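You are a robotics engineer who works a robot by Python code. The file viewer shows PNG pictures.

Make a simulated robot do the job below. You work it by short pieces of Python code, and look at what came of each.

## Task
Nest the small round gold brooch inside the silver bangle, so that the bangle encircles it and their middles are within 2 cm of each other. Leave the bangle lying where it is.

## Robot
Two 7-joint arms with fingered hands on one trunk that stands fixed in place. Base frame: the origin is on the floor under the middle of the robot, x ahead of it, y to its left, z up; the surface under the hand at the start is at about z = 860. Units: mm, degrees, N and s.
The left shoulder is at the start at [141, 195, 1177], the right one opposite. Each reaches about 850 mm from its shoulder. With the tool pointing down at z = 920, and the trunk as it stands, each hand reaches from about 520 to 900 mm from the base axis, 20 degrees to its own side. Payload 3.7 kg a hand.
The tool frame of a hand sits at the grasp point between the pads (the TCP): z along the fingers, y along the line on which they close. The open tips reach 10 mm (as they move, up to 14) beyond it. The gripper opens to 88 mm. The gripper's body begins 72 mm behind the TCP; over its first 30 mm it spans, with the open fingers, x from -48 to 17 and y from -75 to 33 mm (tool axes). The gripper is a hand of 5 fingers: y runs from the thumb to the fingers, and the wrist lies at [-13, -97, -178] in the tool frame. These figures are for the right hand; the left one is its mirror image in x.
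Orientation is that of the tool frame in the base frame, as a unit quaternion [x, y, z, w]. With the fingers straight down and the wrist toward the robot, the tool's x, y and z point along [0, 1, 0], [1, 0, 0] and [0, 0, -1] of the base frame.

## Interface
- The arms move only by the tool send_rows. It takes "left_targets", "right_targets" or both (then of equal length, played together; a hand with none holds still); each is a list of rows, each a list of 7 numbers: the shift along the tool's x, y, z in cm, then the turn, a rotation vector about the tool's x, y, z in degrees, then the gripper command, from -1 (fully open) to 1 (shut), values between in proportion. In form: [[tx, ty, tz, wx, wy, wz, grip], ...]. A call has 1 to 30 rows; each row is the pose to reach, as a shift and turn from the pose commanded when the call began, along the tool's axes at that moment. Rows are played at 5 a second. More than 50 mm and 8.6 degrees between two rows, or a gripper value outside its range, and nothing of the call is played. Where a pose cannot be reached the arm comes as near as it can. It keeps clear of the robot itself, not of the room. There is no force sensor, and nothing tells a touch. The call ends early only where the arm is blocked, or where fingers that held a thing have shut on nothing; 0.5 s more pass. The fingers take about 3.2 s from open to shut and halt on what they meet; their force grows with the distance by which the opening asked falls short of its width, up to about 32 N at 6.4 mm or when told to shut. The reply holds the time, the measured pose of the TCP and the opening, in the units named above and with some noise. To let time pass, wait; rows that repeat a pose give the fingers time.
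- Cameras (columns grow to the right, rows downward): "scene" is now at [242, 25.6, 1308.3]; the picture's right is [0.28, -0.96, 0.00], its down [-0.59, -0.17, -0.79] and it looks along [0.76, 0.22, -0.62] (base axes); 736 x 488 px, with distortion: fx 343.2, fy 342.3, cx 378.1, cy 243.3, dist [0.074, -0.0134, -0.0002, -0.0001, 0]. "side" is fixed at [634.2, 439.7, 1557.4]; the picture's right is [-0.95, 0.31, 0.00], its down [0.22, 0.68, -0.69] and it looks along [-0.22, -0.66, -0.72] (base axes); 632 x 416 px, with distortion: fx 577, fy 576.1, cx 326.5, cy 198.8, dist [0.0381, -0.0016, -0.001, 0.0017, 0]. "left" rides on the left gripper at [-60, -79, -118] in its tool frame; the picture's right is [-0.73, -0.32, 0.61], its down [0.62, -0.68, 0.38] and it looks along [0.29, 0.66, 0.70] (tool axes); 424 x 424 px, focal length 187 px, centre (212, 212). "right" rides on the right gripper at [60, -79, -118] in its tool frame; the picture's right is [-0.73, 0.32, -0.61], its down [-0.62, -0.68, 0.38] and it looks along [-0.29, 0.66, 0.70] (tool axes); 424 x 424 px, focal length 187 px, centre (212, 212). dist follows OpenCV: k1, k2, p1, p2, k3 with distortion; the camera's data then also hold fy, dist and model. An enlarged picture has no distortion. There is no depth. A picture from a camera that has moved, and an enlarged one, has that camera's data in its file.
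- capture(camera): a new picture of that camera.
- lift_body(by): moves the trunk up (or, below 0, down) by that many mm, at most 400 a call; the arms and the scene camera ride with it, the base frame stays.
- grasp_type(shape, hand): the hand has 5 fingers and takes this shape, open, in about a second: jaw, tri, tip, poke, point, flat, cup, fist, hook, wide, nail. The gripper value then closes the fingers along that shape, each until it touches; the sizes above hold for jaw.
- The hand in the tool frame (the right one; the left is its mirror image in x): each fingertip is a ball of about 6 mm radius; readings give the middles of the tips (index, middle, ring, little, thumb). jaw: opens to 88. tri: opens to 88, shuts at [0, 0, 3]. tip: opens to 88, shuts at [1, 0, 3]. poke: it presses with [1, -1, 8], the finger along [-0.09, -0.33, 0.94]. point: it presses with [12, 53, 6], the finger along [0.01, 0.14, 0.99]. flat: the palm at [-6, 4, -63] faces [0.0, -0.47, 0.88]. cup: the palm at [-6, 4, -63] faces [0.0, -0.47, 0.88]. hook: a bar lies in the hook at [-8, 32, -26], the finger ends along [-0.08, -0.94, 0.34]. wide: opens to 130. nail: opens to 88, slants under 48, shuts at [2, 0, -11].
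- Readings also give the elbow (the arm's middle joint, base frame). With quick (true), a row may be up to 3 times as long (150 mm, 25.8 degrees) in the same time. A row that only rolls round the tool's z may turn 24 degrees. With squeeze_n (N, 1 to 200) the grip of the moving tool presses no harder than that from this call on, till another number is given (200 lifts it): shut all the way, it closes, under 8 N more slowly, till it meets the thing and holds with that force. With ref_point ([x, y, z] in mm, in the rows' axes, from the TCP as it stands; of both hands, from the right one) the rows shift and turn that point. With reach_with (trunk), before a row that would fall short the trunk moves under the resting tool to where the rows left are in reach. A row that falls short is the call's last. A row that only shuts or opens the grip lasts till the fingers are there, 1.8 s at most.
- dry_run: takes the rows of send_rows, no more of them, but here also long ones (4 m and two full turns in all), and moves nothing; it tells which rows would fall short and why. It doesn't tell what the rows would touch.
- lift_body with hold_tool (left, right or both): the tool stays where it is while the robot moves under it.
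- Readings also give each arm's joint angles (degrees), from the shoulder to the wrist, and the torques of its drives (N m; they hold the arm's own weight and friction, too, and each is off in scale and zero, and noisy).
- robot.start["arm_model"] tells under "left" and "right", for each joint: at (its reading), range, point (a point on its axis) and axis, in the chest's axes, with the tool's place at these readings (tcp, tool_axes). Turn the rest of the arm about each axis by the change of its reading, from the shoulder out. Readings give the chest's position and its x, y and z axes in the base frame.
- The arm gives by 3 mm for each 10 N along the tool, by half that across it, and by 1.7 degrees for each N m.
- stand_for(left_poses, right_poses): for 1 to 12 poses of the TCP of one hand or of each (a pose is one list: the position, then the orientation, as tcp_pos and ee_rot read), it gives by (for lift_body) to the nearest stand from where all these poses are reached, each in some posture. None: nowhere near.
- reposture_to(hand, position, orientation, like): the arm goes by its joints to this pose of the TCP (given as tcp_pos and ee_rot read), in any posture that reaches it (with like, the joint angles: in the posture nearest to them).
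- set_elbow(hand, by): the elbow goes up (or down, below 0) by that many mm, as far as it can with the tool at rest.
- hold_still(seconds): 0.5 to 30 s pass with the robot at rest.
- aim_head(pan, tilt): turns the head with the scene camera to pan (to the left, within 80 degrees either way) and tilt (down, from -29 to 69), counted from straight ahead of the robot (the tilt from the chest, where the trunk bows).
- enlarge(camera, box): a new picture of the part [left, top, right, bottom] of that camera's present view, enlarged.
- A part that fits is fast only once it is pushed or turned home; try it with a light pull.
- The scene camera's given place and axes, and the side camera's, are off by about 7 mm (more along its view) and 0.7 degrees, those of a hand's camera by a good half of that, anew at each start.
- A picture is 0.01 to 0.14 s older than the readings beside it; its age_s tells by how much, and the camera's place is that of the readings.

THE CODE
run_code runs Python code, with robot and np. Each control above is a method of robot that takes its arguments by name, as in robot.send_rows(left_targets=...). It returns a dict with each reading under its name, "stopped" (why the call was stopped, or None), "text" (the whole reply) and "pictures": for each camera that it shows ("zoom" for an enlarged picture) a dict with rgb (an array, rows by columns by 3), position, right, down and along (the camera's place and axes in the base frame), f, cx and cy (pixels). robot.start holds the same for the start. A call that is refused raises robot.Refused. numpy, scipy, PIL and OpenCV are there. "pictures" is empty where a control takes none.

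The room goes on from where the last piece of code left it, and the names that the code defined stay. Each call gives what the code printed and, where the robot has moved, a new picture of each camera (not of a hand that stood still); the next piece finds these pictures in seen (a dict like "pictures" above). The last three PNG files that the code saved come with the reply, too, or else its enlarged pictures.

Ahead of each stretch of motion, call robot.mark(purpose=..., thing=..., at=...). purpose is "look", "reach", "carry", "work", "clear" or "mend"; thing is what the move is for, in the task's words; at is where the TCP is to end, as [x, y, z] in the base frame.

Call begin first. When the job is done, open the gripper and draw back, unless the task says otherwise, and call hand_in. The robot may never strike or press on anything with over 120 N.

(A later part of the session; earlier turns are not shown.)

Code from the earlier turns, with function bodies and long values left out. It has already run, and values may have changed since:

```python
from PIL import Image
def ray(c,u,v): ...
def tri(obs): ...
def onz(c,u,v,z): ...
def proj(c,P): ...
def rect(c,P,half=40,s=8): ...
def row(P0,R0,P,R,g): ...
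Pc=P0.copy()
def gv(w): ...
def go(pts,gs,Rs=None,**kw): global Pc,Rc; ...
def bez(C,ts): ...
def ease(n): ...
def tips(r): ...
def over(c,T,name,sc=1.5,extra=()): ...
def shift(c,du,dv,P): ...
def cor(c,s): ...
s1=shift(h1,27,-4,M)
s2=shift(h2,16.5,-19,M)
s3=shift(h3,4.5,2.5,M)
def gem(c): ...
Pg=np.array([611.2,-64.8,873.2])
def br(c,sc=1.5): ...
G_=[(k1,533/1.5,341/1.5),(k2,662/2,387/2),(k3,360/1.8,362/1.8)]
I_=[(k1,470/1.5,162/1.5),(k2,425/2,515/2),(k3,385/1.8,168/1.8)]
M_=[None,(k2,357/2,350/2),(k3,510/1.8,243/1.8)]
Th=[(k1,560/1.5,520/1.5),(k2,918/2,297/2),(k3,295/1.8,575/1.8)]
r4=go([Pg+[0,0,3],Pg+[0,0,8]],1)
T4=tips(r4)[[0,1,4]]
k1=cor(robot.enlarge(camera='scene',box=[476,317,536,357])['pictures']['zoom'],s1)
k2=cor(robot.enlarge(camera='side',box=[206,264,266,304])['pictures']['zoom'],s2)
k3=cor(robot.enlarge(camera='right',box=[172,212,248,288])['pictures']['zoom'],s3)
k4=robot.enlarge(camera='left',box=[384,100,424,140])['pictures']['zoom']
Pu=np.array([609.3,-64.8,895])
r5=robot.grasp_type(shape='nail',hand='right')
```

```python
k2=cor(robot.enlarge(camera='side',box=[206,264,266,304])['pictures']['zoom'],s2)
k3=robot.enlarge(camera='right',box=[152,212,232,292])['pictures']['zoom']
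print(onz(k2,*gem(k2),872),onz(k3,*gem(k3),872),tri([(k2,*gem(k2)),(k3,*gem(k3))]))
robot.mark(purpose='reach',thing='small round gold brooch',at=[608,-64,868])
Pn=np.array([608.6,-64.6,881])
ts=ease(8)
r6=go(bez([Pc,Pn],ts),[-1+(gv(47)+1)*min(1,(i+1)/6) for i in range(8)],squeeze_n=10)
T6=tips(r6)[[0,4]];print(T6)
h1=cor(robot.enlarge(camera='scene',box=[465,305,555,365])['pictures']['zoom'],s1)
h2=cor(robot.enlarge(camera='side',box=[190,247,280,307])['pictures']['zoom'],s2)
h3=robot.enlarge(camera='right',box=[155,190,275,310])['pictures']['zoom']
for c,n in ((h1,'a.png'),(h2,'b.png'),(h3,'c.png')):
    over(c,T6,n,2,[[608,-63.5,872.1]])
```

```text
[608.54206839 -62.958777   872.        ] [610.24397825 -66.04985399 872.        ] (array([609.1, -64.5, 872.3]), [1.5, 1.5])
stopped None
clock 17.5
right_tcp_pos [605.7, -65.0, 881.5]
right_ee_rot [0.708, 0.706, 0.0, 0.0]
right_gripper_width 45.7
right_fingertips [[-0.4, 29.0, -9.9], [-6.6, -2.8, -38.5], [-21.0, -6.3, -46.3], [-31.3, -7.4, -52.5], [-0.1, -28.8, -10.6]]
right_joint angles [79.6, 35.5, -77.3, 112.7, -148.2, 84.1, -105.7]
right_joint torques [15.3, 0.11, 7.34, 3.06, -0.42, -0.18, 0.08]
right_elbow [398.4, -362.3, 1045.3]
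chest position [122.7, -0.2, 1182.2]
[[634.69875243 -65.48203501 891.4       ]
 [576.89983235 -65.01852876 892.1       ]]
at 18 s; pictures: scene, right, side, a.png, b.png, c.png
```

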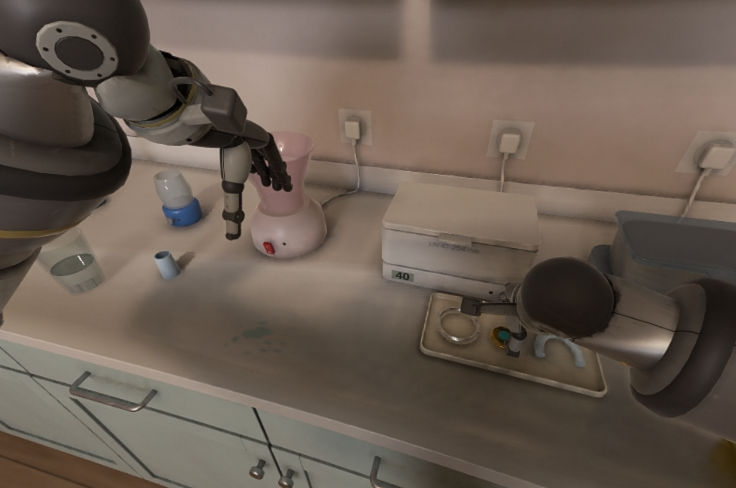

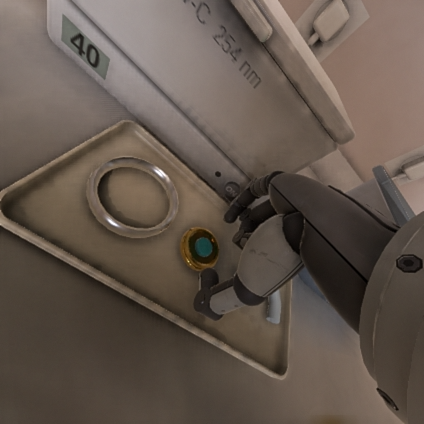

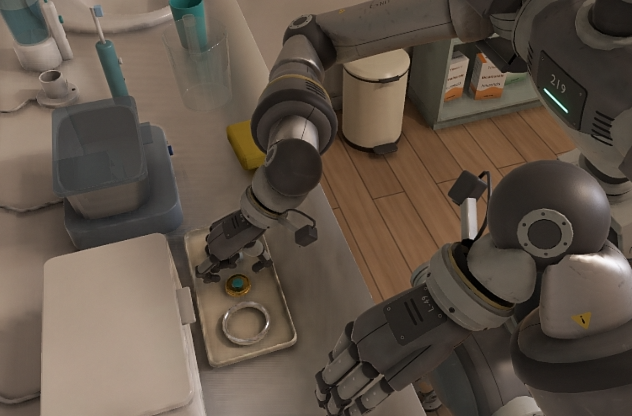

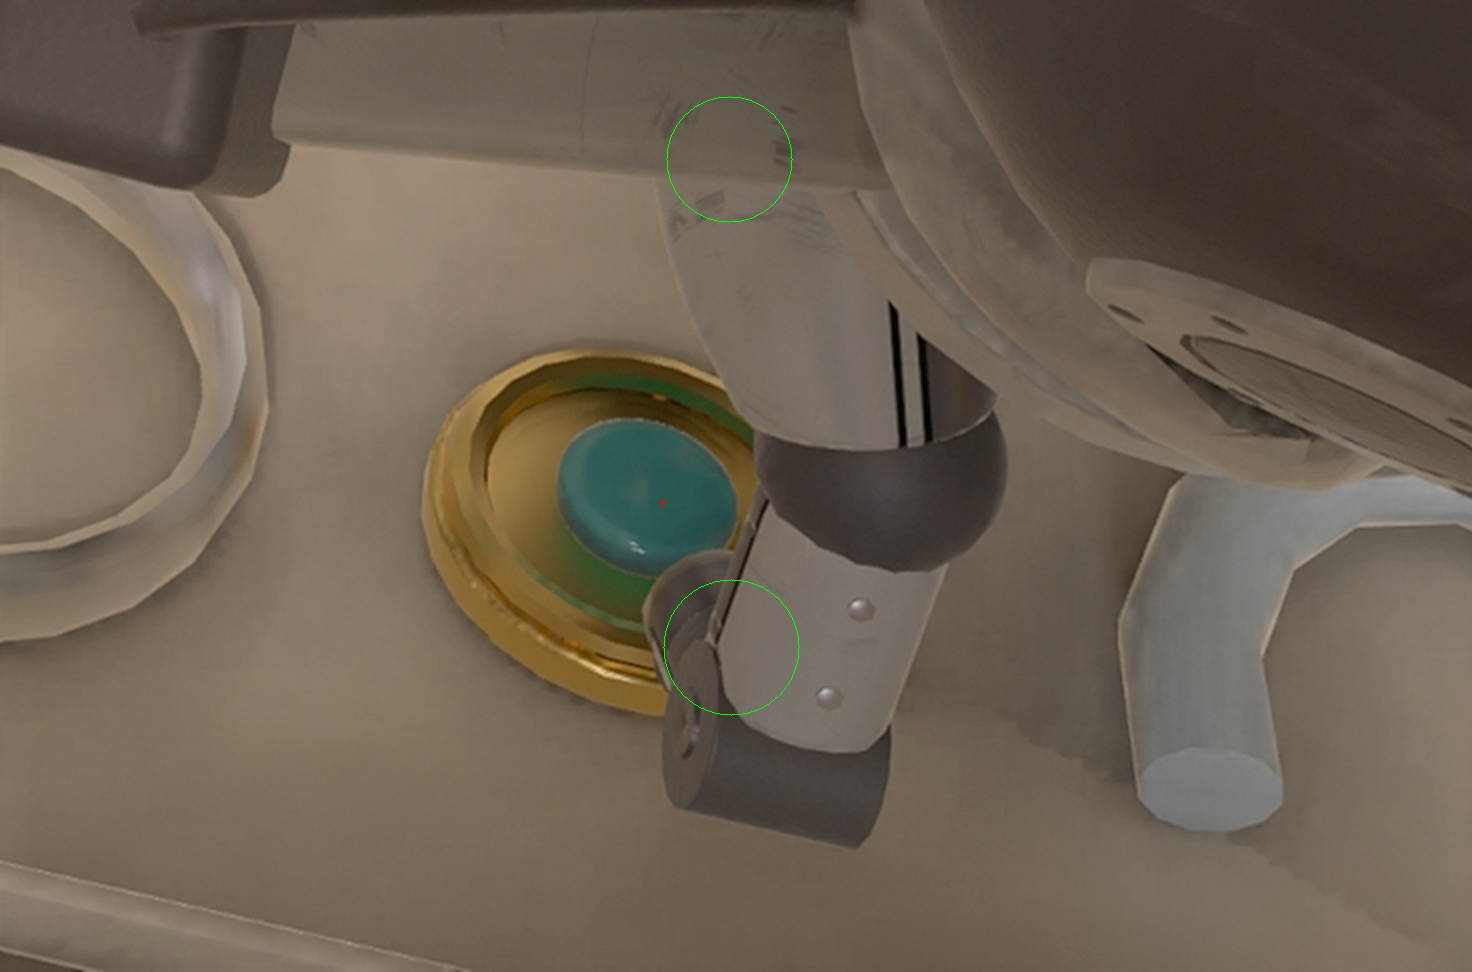

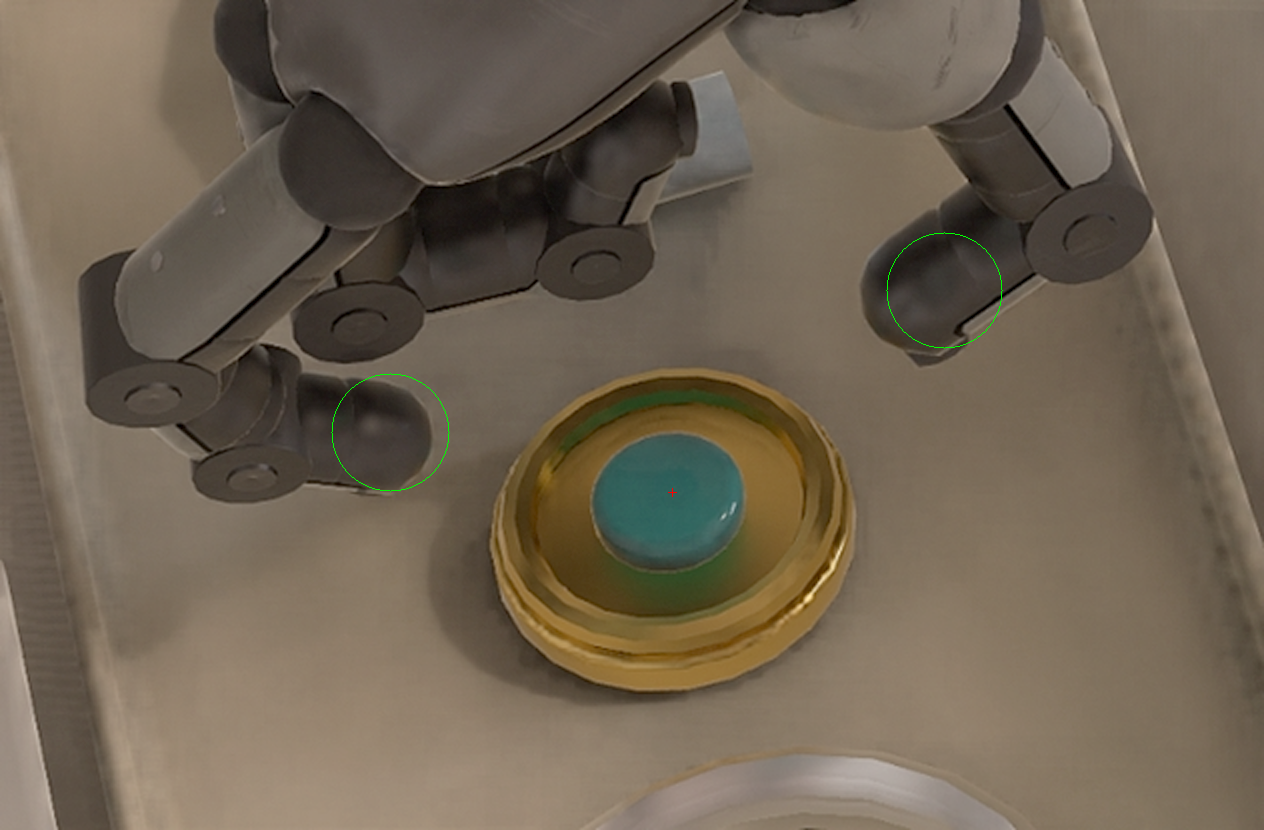

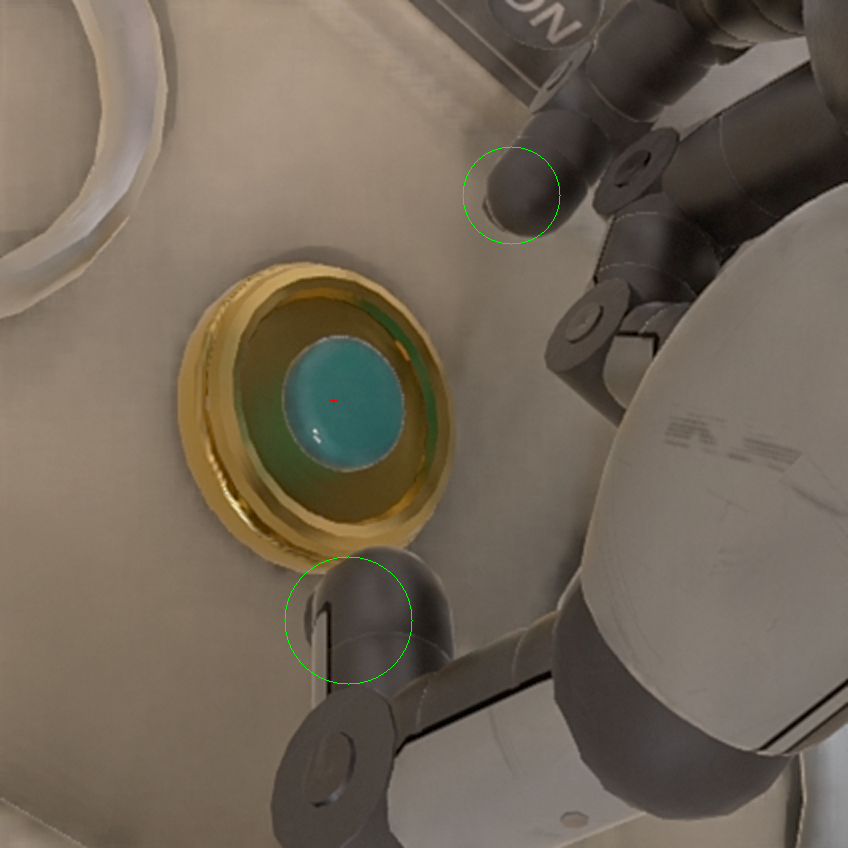

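```python
def rel(G_,named,sets=((0,1,2),(0,1),(1,2))):
    for idx in sets:
        if not all(G_[i] is not None for i in idx): continue
        g=tri([G_[i] for i in idx]);print(idx,'ref',g)
        for n,o in named.items():
            if all(o[i] is not None for i in idx):
                t=tri([o[i] for i in idx]);print('  ',n,t,(t[0]-g[0]).round(1))
rel([(h1,647/2,497/2),(h2,668/2,501/2),(h3,344/2,403/2)],
    dict(index=[None,(h2,378/2,433/2),(h3,531/2,192/2)],thumb=[(h1,715/2,620/2),(h2,920/2,290/2),(h3,383/2,612/2)]))
```

```text
(0, 1, 2) ref (array([608.5, -63.2, 872.1]), [1.1, 0.6, 1.6])
   thumb (array([578.7, -64.9, 893.9]), [1.6, 0.8, 2.1]) [-29.8  -1.7  21.8]
(0, 1) ref (array([608.6, -62.4, 871.9]), [0.2, 0.2])
   thumb (array([579.1, -64. , 893.3]), [0.7, 0.7]) [-29.5  -1.6  21.4]
(1, 2) ref (array([608.9, -64.7, 870.6]), [1.0, 1.0])
   index (array([636. , -66.5, 892.1]), [1.0, 1.0]) [27.1 -1.8 21.5]
   thumb (array([579.4, -67.5, 891.5]), [1.0, 1.0]) [-29.5  -2.8  20.9]
at 18 s; pictures: none, as the robot has not moved
```

```python
robot.mark(purpose='reach',thing='small round gold brooch',at=[609,-63,856])
Pg=np.array([609.8,-62.9,856.2])
r7=go(bez([Pc,[Pg[0],Pg[1],872],Pg],ease(6)),gv(47))
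T7=tips(r7)[[0,4]];print(T7)
h1=cor(robot.enlarge(camera='scene',box=[465,315,555,375])['pictures']['zoom'],s1)
h2=cor(robot.enlarge(camera='side',box=[190,252,280,312])['pictures']['zoom'],s2)
h3=robot.enlarge(camera='right',box=[165,190,285,310])['pictures']['zoom']
k4=robot.enlarge(camera='left',box=[374,90,424,140])['pictures']['zoom']
Image.fromarray(br(h1,2)).save('a.png');Image.fromarray(br(h2,2)).save('b.png');Image.fromarray(np.hstack([br(h3,1.8),br(k4,1.8)])).save('c.png')
```

```text
stopped None
clock 18.9
right_tcp_pos [608.6, -63.0, 860.3]
right_ee_rot [0.708, 0.706, 0.002, 0.0]
right_gripper_width 47.0
right_fingertips [[0.3, 28.9, -11.7], [-6.6, -2.8, -38.5], [-21.0, -6.3, -46.3], [-31.3, -7.4, -52.5], [-0.1, -30.2, -11.4]]
right_joint angles [77.9, 34.9, -78.7, 110.6, -150.5, 81.6, -105.2]
right_joint torques [12.37, 0.28, 5.25, 2.02, -0.08, -0.11, 0.07]
right_elbow [395.5, -361.5, 1036.2]
chest position [121.6, -0.5, 1183.6]
[[637.46747197 -62.81492202 872.08239399]
 [578.36766483 -63.04665061 871.61431544]]
at 19 s; pictures: scene, right, side, a.png, b.png, c.png
```

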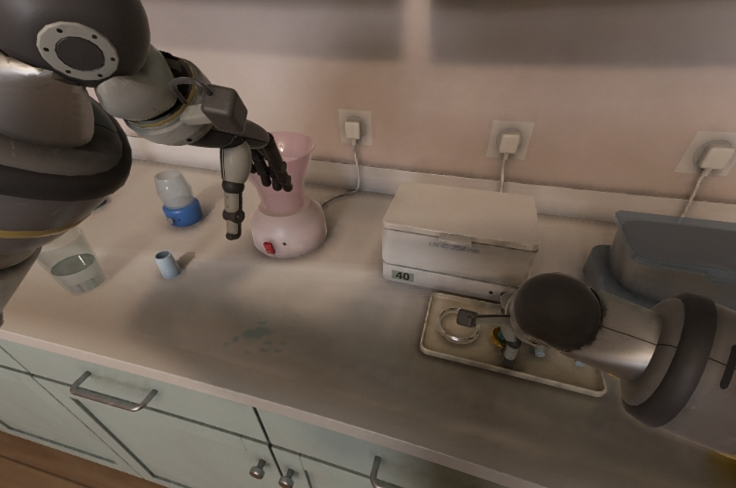

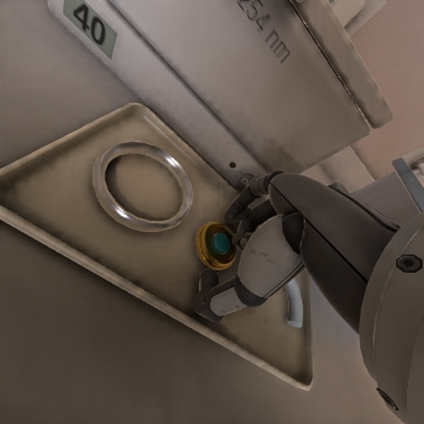

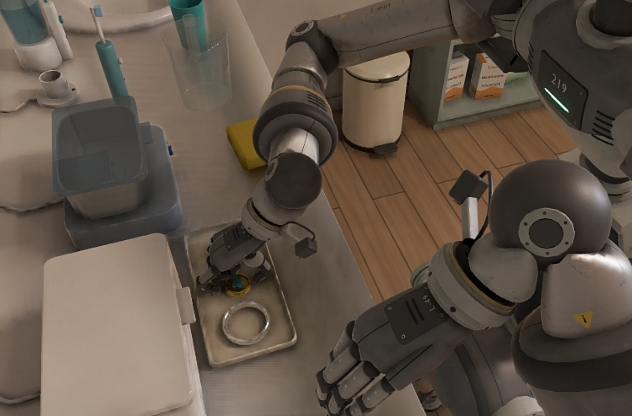

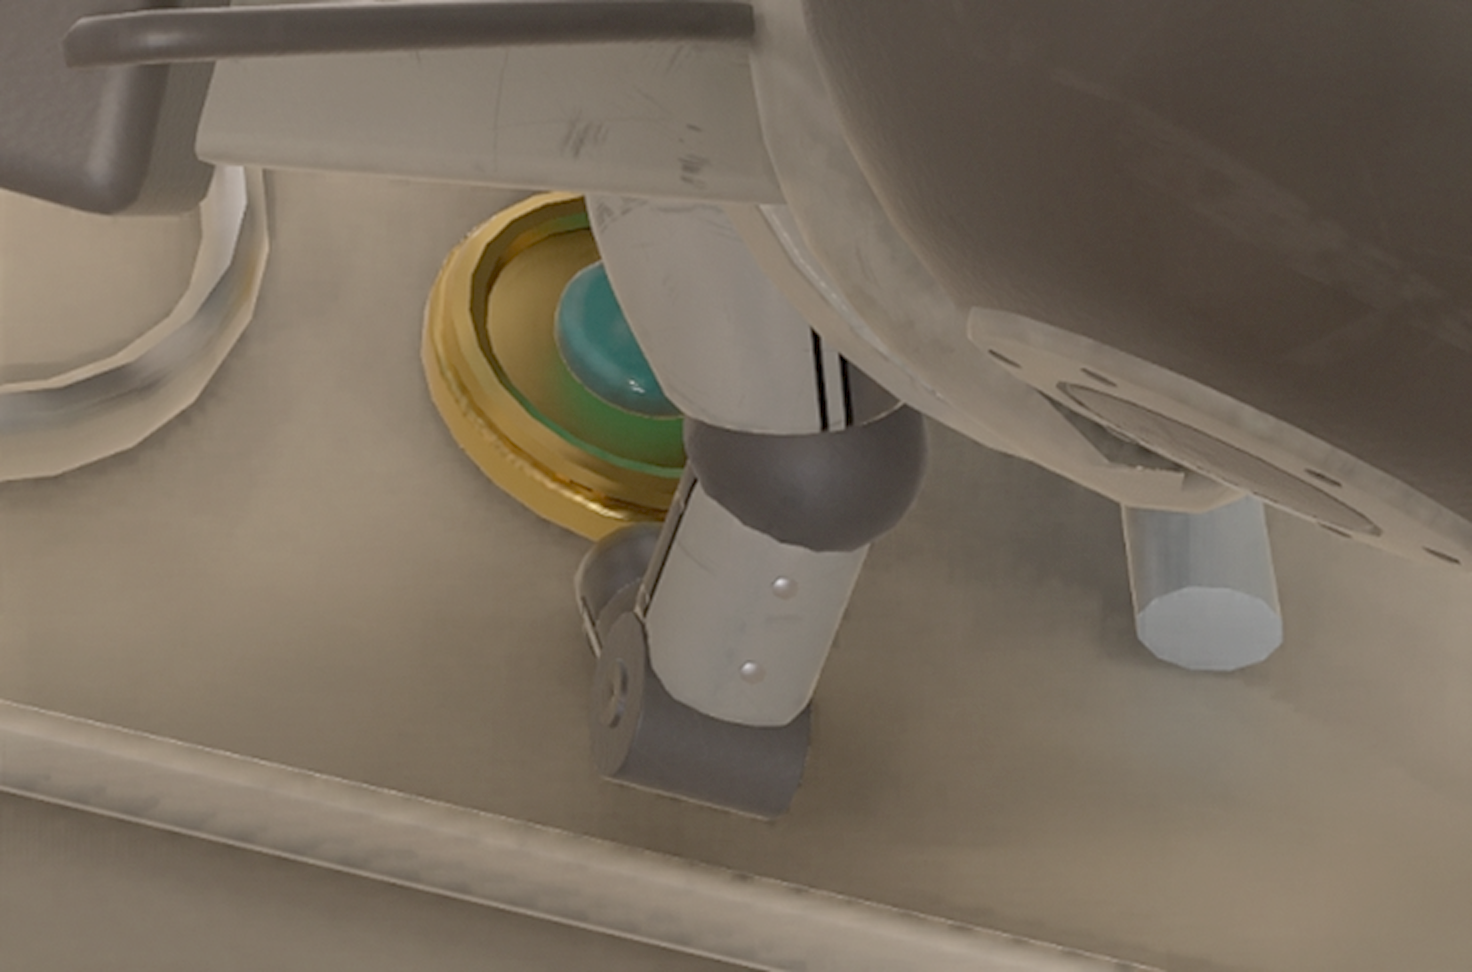

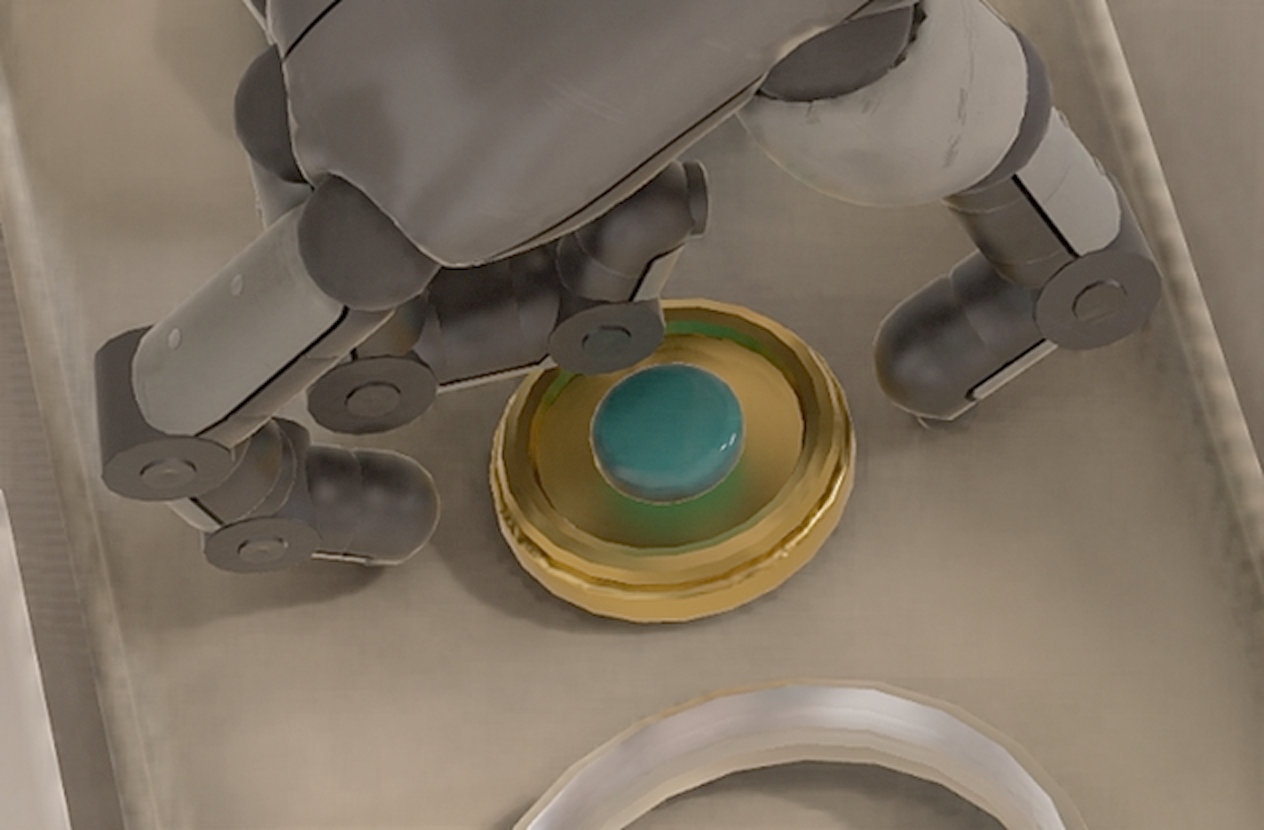

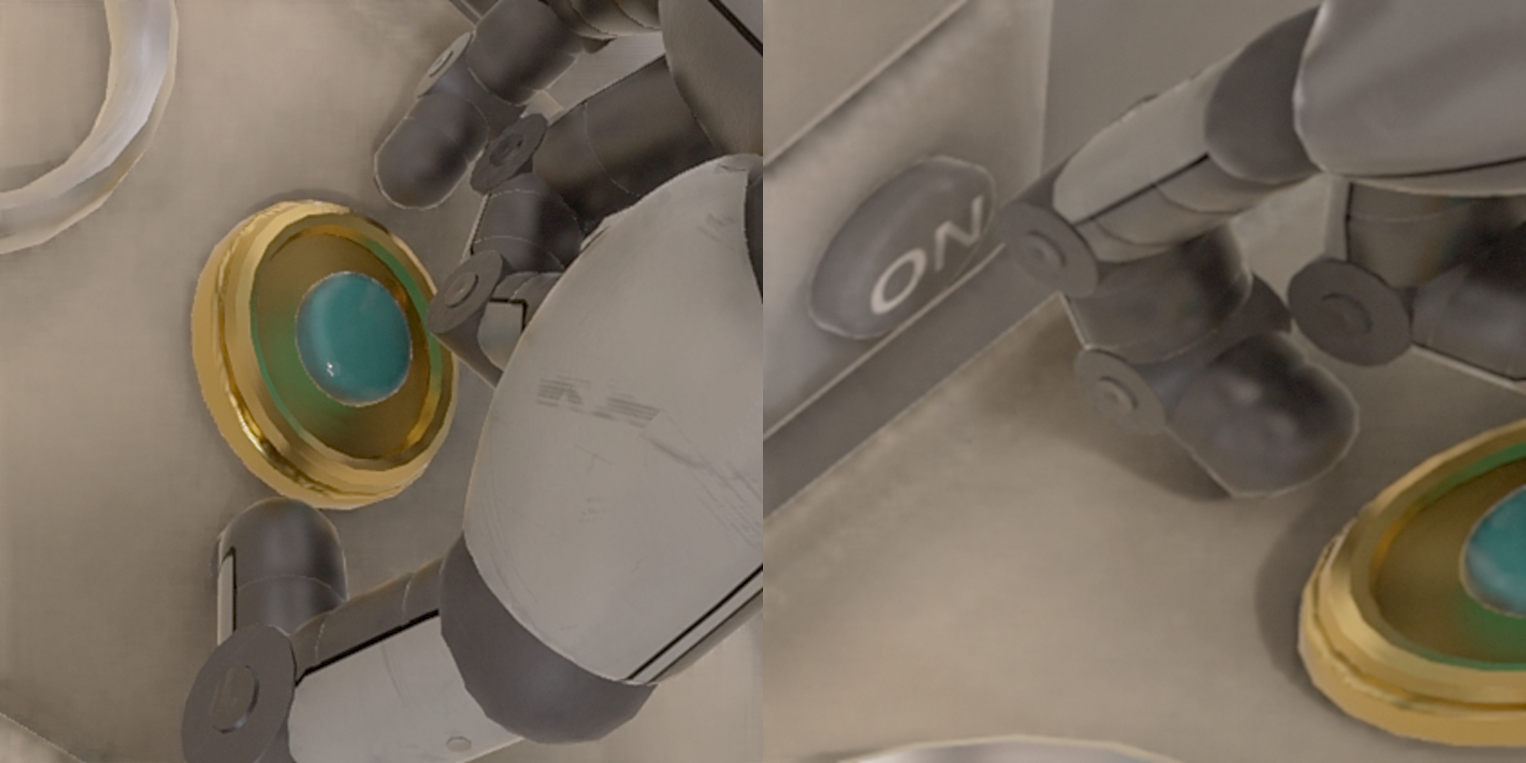

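```python
r8=go([Pg,Pg],1,squeeze_n=5)
T8=tips(r8)[[0,4]];print(T8)
def look():
    global k1,k2,k3,k4
    k1=cor(robot.enlarge(camera='scene',box=[476,317,536,357])['pictures']['zoom'],s1)
    k2=cor(robot.enlarge(camera='side',box=[206,262,266,302])['pictures']['zoom'],s2)
    k3=robot.enlarge(camera='right',box=[175,205,265,295])['pictures']['zoom']
    k4=robot.enlarge(camera='left',box=[384,100,424,140])['pictures']['zoom']
    Image.fromarray(br(k1)).save('a.png');Image.fromarray(br(k2,2)).save('b.png');Image.fromarray(np.hstack([br(k3,1.8),br(k4,1.8)])).save('c.png')
look()
```

```text
stopped None
clock 21.0
right_tcp_pos [608.6, -63.7, 858.2]
right_ee_rot [0.708, 0.706, 0.002, 0.0]
right_gripper_width 25.9
right_fingertips [[2.6, 17.4, -10.5], [-7.2, -2.5, -45.8], [-19.6, -5.5, -51.7], [-29.3, -6.4, -55.9], [2.1, -20.0, -12.1]]
right_joint angles [77.8, 34.8, -78.7, 110.4, -150.8, 81.5, -105.1]
right_joint torques [12.75, 0.43, 5.4, 2.85, 0.14, -0.11, 0.05]
right_elbow [395.5, -361.5, 1036.2]
chest position [122.1, -0.5, 1183.3]
[[625.97746053 -61.17897298 868.7564335 ]
 [588.57181486 -61.57754055 870.24935541]]
at 21 s; pictures: scene, right, side, a.png, b.png, c.png
```

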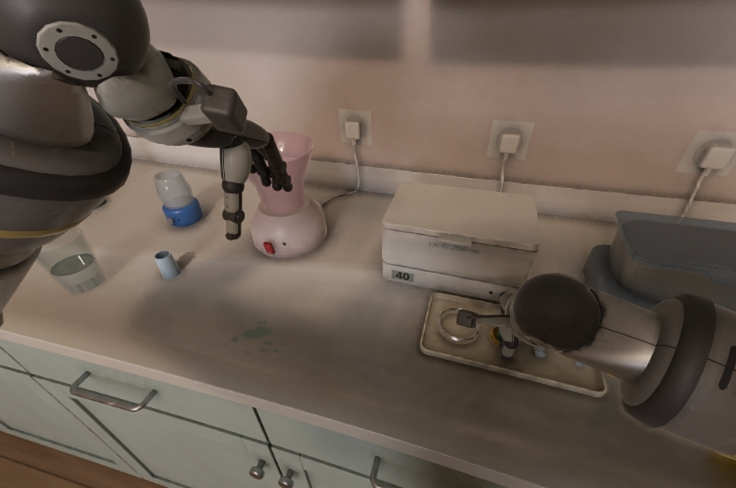

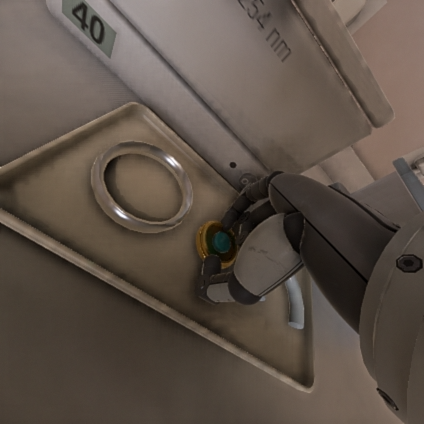

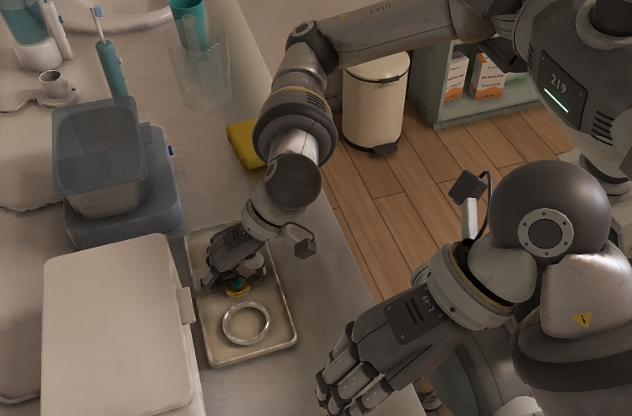

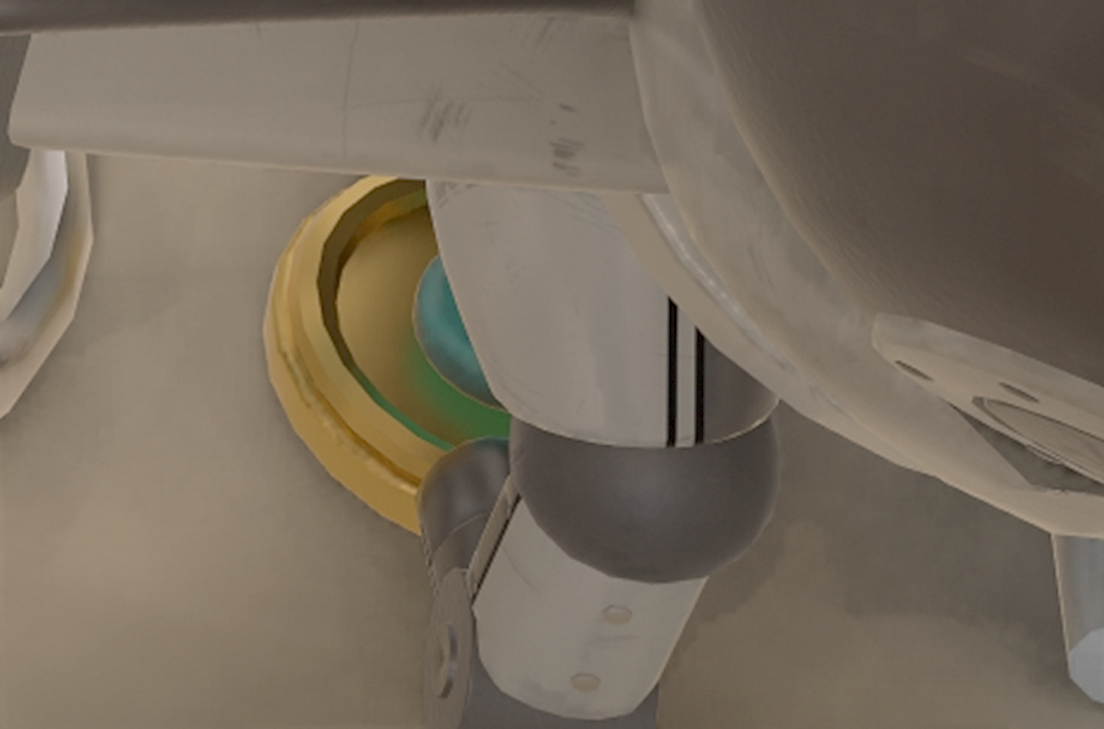

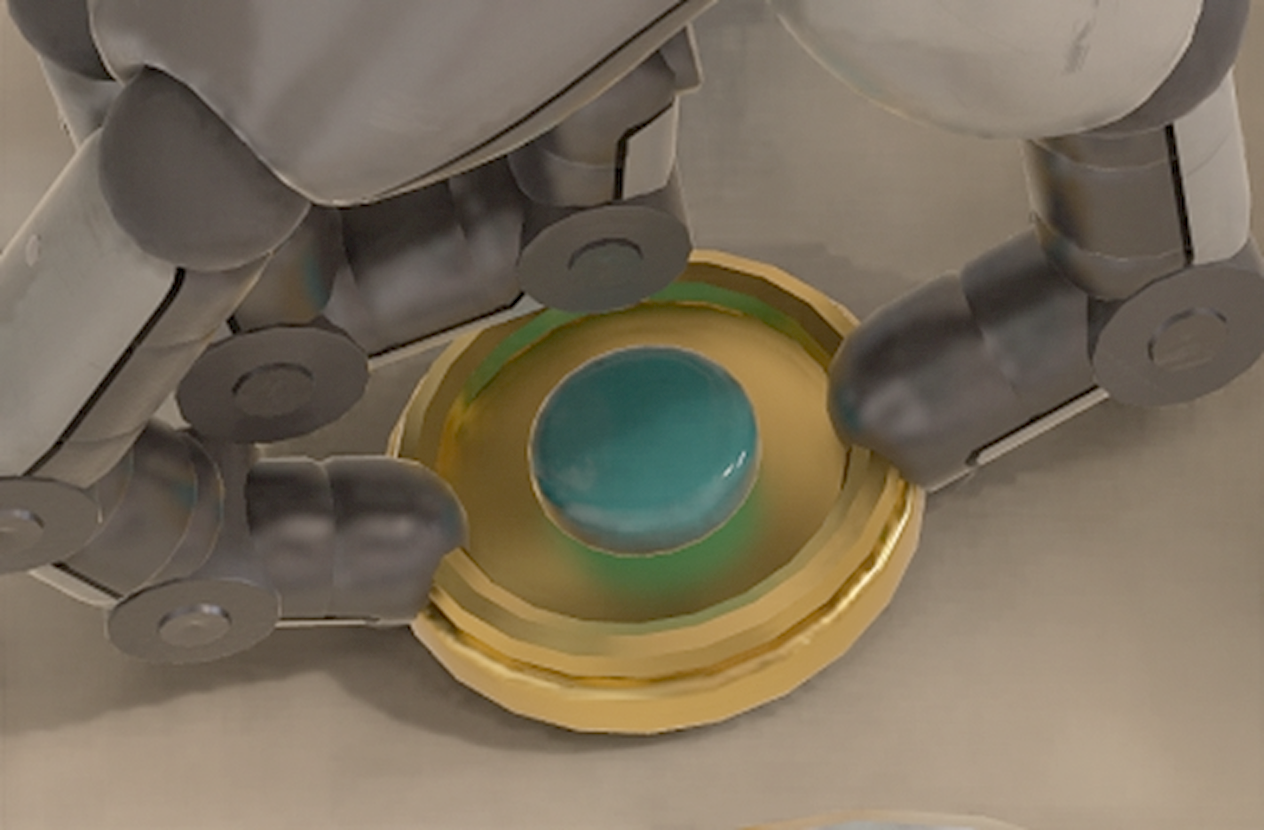

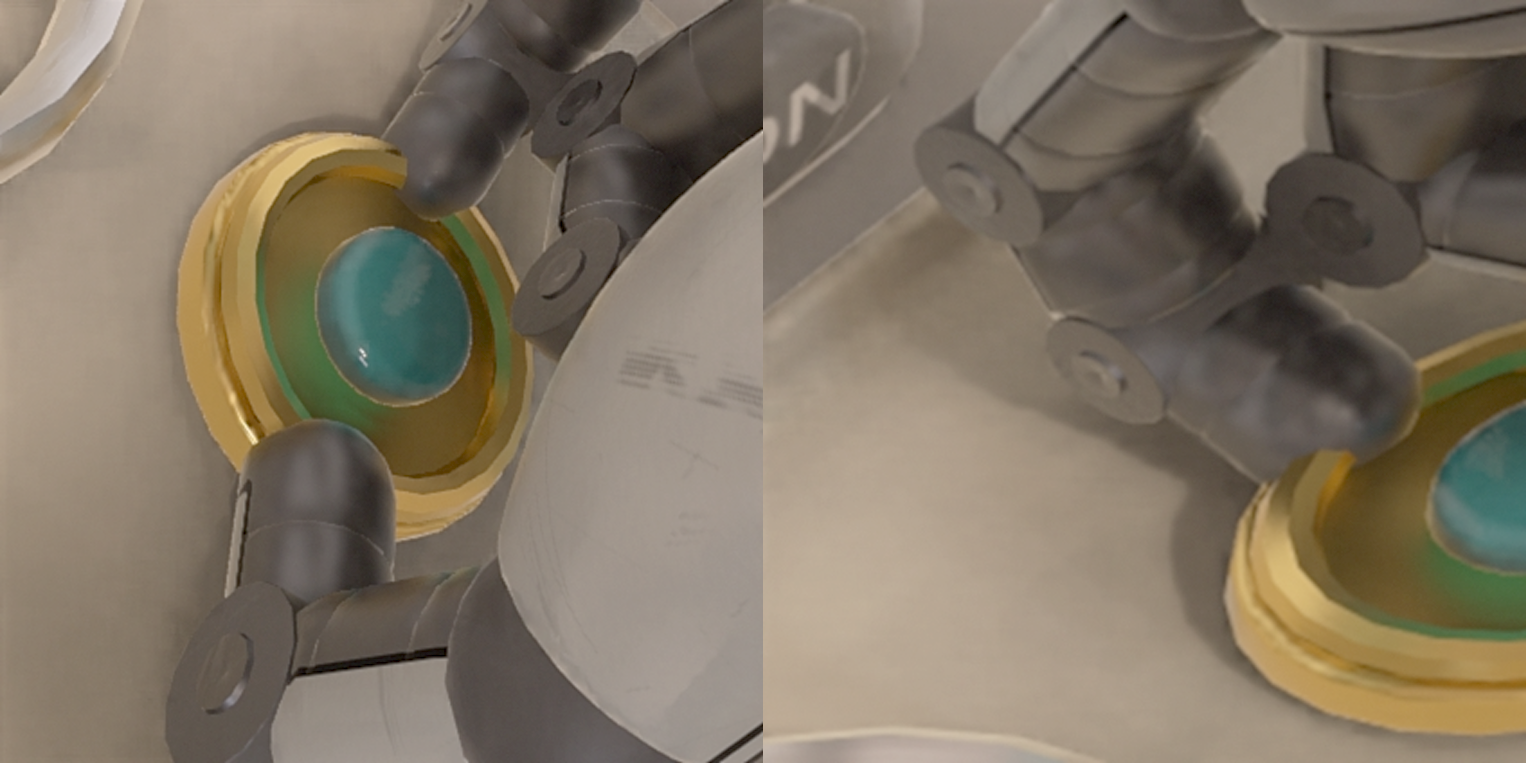

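```python
robot.mark(purpose='carry',thing='small round gold brooch',at=[611,4,872])
r9=go([Pg+[0,0,d] for d in (5,12,20,26)],1)
T9=tips(r9)[[0,4]];print(T9)
k1=cor(robot.enlarge(camera='scene',box=[430,290,550,370])['pictures']['zoom'],s1)
k2=cor(robot.enlarge(camera='side',box=[196,248,276,302])['pictures']['zoom'],s2)
k3=robot.enlarge(camera='right',box=[175,205,265,295])['pictures']['zoom']
k4=robot.enlarge(camera='left',box=[364,80,424,140])['pictures']['zoom']
Image.fromarray(br(k1)).save('a.png');Image.fromarray(br(k2,2)).save('b.png');Image.fromarray(np.hstack([br(k3,1.8),br(k4,1.8)])).save('c.png')
```

```text
stopped None
clock 22.2
right_tcp_pos [609.9, -62.3, 881.0]
right_ee_rot [0.708, 0.707, 0.001, -0.001]
right_gripper_width 24.9
right_fingertips [[2.4, 18.1, -10.3], [-6.8, -2.3, -47.7], [-21.4, -4.8, -53.8], [-31.2, -6.1, -57.5], [2.0, -19.1, -11.2]]
right_joint angles [79.9, 35.2, -77.5, 112.4, -148.0, 84.0, -105.6]
right_joint torques [16.02, 0.45, 7.58, 3.27, -0.33, -0.12, 0.05]
right_elbow [399.5, -361.6, 1048.4]
chest position [121.8, -0.6, 1182.7]
[[628.00335356 -59.9547115  891.30670712]
 [590.80282355 -60.30467429 892.2056471 ]]
at 22 s; pictures: scene, right, side, a.png, b.png, c.png
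```

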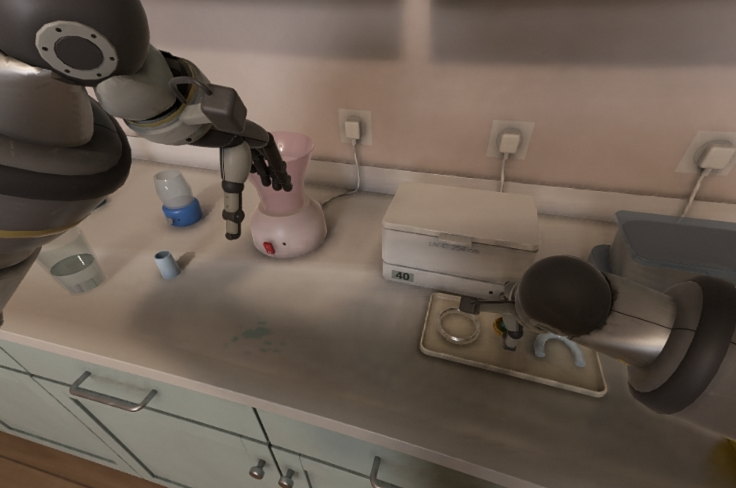

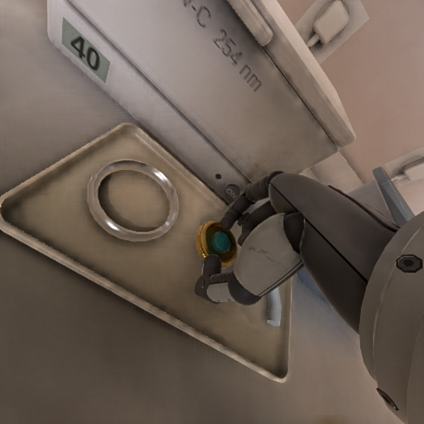

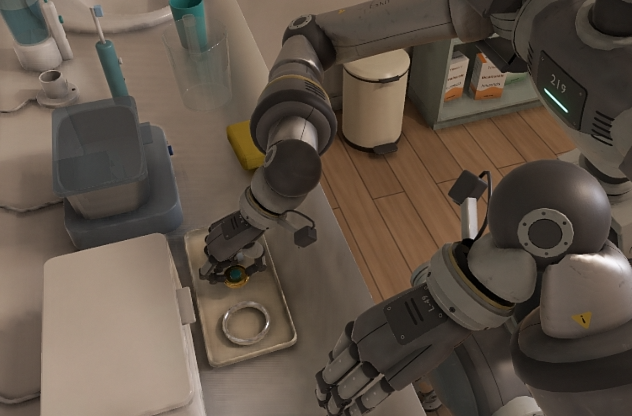

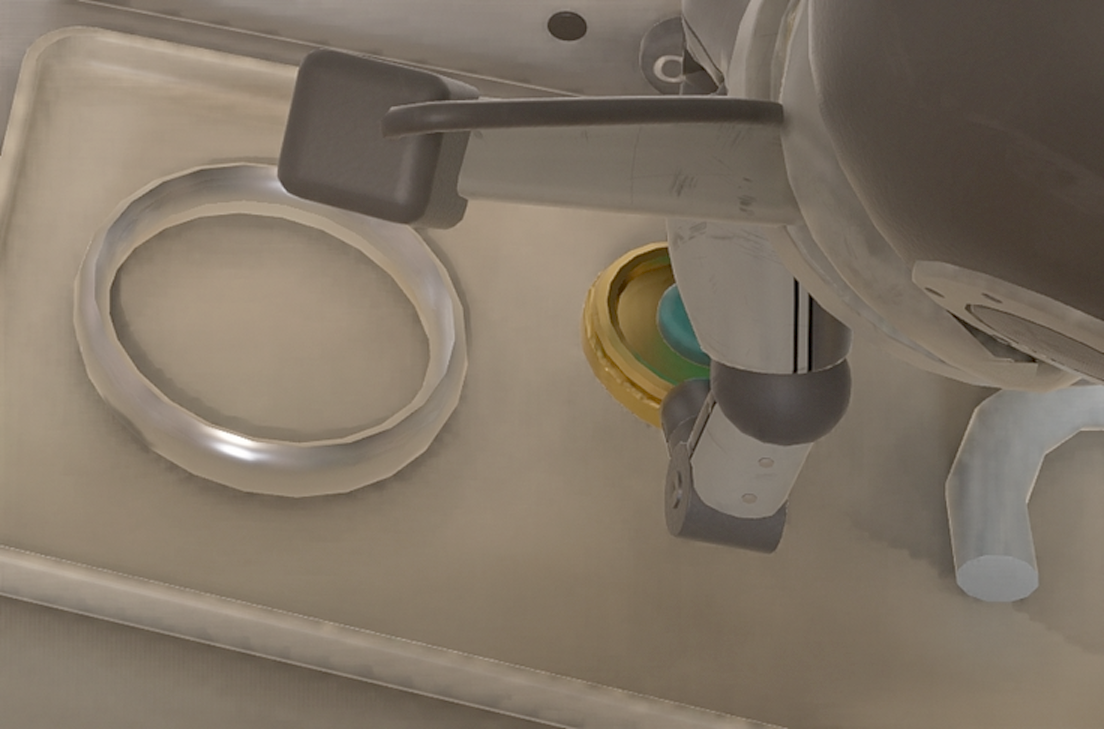

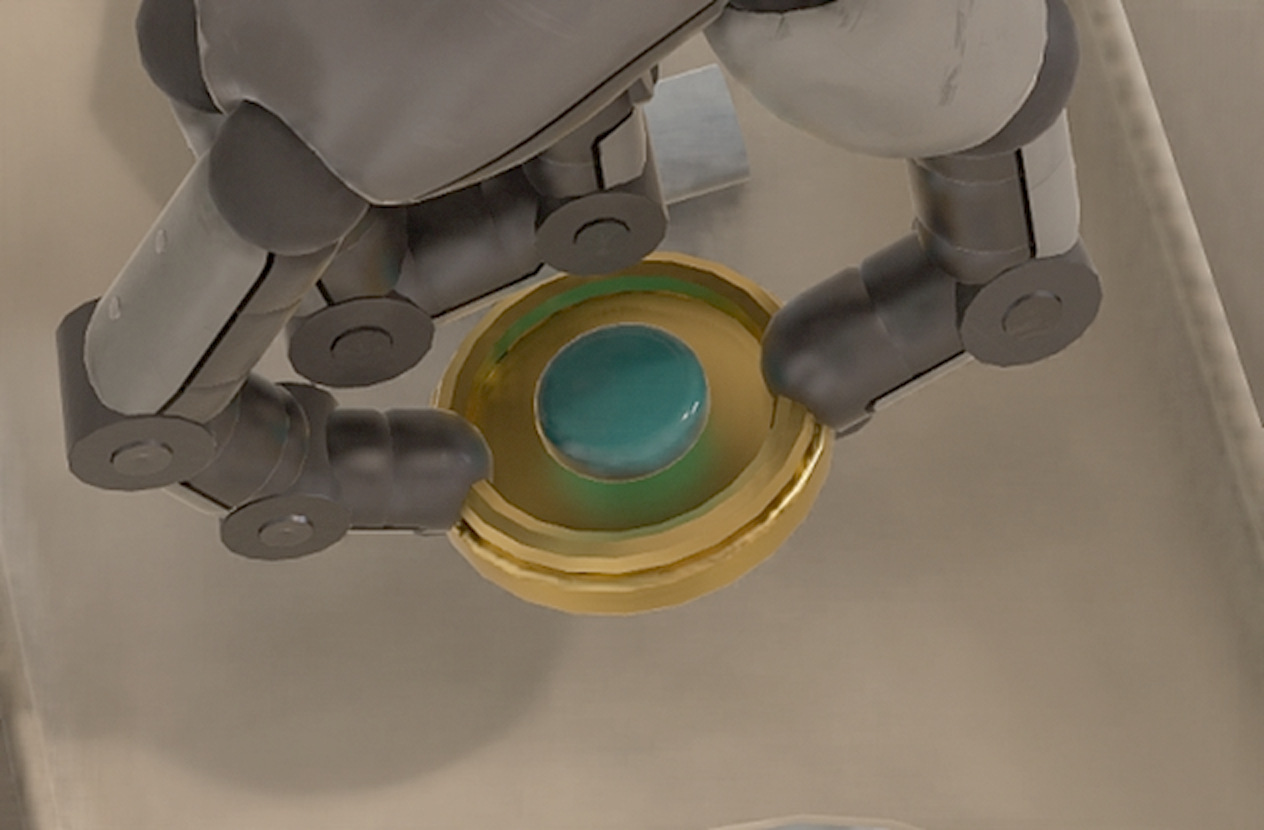

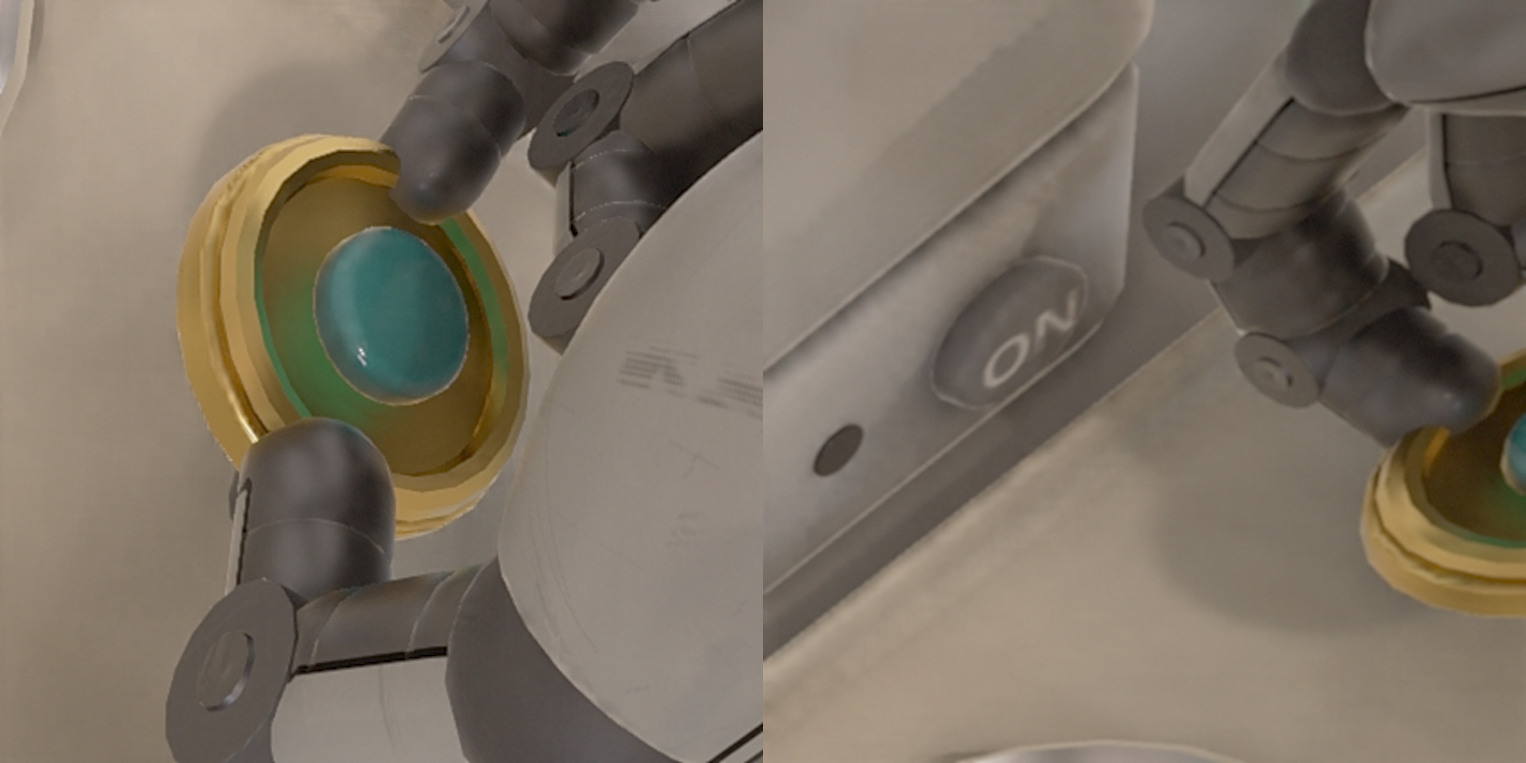

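```python
gp=onz(k2,311,200.5,894.3);print('gem',gp,tri([(k1,708/1.5,326/1.5),(k2,311,200.5)]))
Bc=np.array([610.6,4.6,869.3])
Pp=Pc.copy();Pp[:2]+=Bc[:2]-gp[:2];Pp[2]=874.
print(Pp)
assert abs(Pp[0]-610.5)<3 and abs(Pp[1]-3.5)<3
robot.mark(purpose='carry',thing='small round gold brooch',at=[float(x) for x in Pp.round()])
pts=bez([Pc,Pc+[0,15,8],[Pp[0],Pp[1],895],Pp],ease(11))
r10=go(pts,1)
T10=tips(r10)[[0,4]];print(T10)
def look2():
    global k1,k2,k3,k4
    k1=cor(robot.enlarge(camera='scene',box=[418,298,502,354])['pictures']['zoom'],s1)
    k2=cor(robot.enlarge(camera='side',box=[200,290,290,350])['pictures']['zoom'],s2)
    k3=robot.enlarge(camera='right',box=[155,190,275,310])['pictures']['zoom']
    k4=robot.enlarge(camera='left',box=[349,110,424,185])['pictures']['zoom']
    Image.fromarray(br(k1)).save('a.png');Image.fromarray(br(k2,2)).save('b.png');Image.fromarray(np.hstack([br(k3,1.8),br(k4,1.8)])).save('c.png')
look2()
```

```text
gem [609.41194174 -62.46460362 894.3       ] (array([609.2, -62.1, 894.1]), [0.5, 0.5])
[610.98805826   4.16460362 874.        ]
stopped None
clock 24.5
right_tcp_pos [610.0, 2.9, 875.1]
right_ee_rot [0.708, 0.707, 0.0, 0.0]
right_gripper_width 24.8
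right_fingertips [[2.4, 18.1, -10.3], [-6.8, -2.3, -47.7], [-21.8, -4.2, -53.8], [-31.1, -5.1, -58.2], [0.1, -20.0, -10.6]]
right_joint angles [79.7, 24.0, -78.8, 105.7, -150.9, 87.5, -103.0]
right_joint torques [15.82, -1.61, 7.07, 3.21, -0.53, -0.2, 0.13]
right_elbow [425.0, -305.8, 1033.8]
chest position [121.3, -0.1, 1183.0]
[[628.10337414   5.27441458 885.4       ]
 [590.00016132   3.02826844 885.7       ]]
at 25 s; pictures: scene, right, side, a.png, b.png, c.png
```

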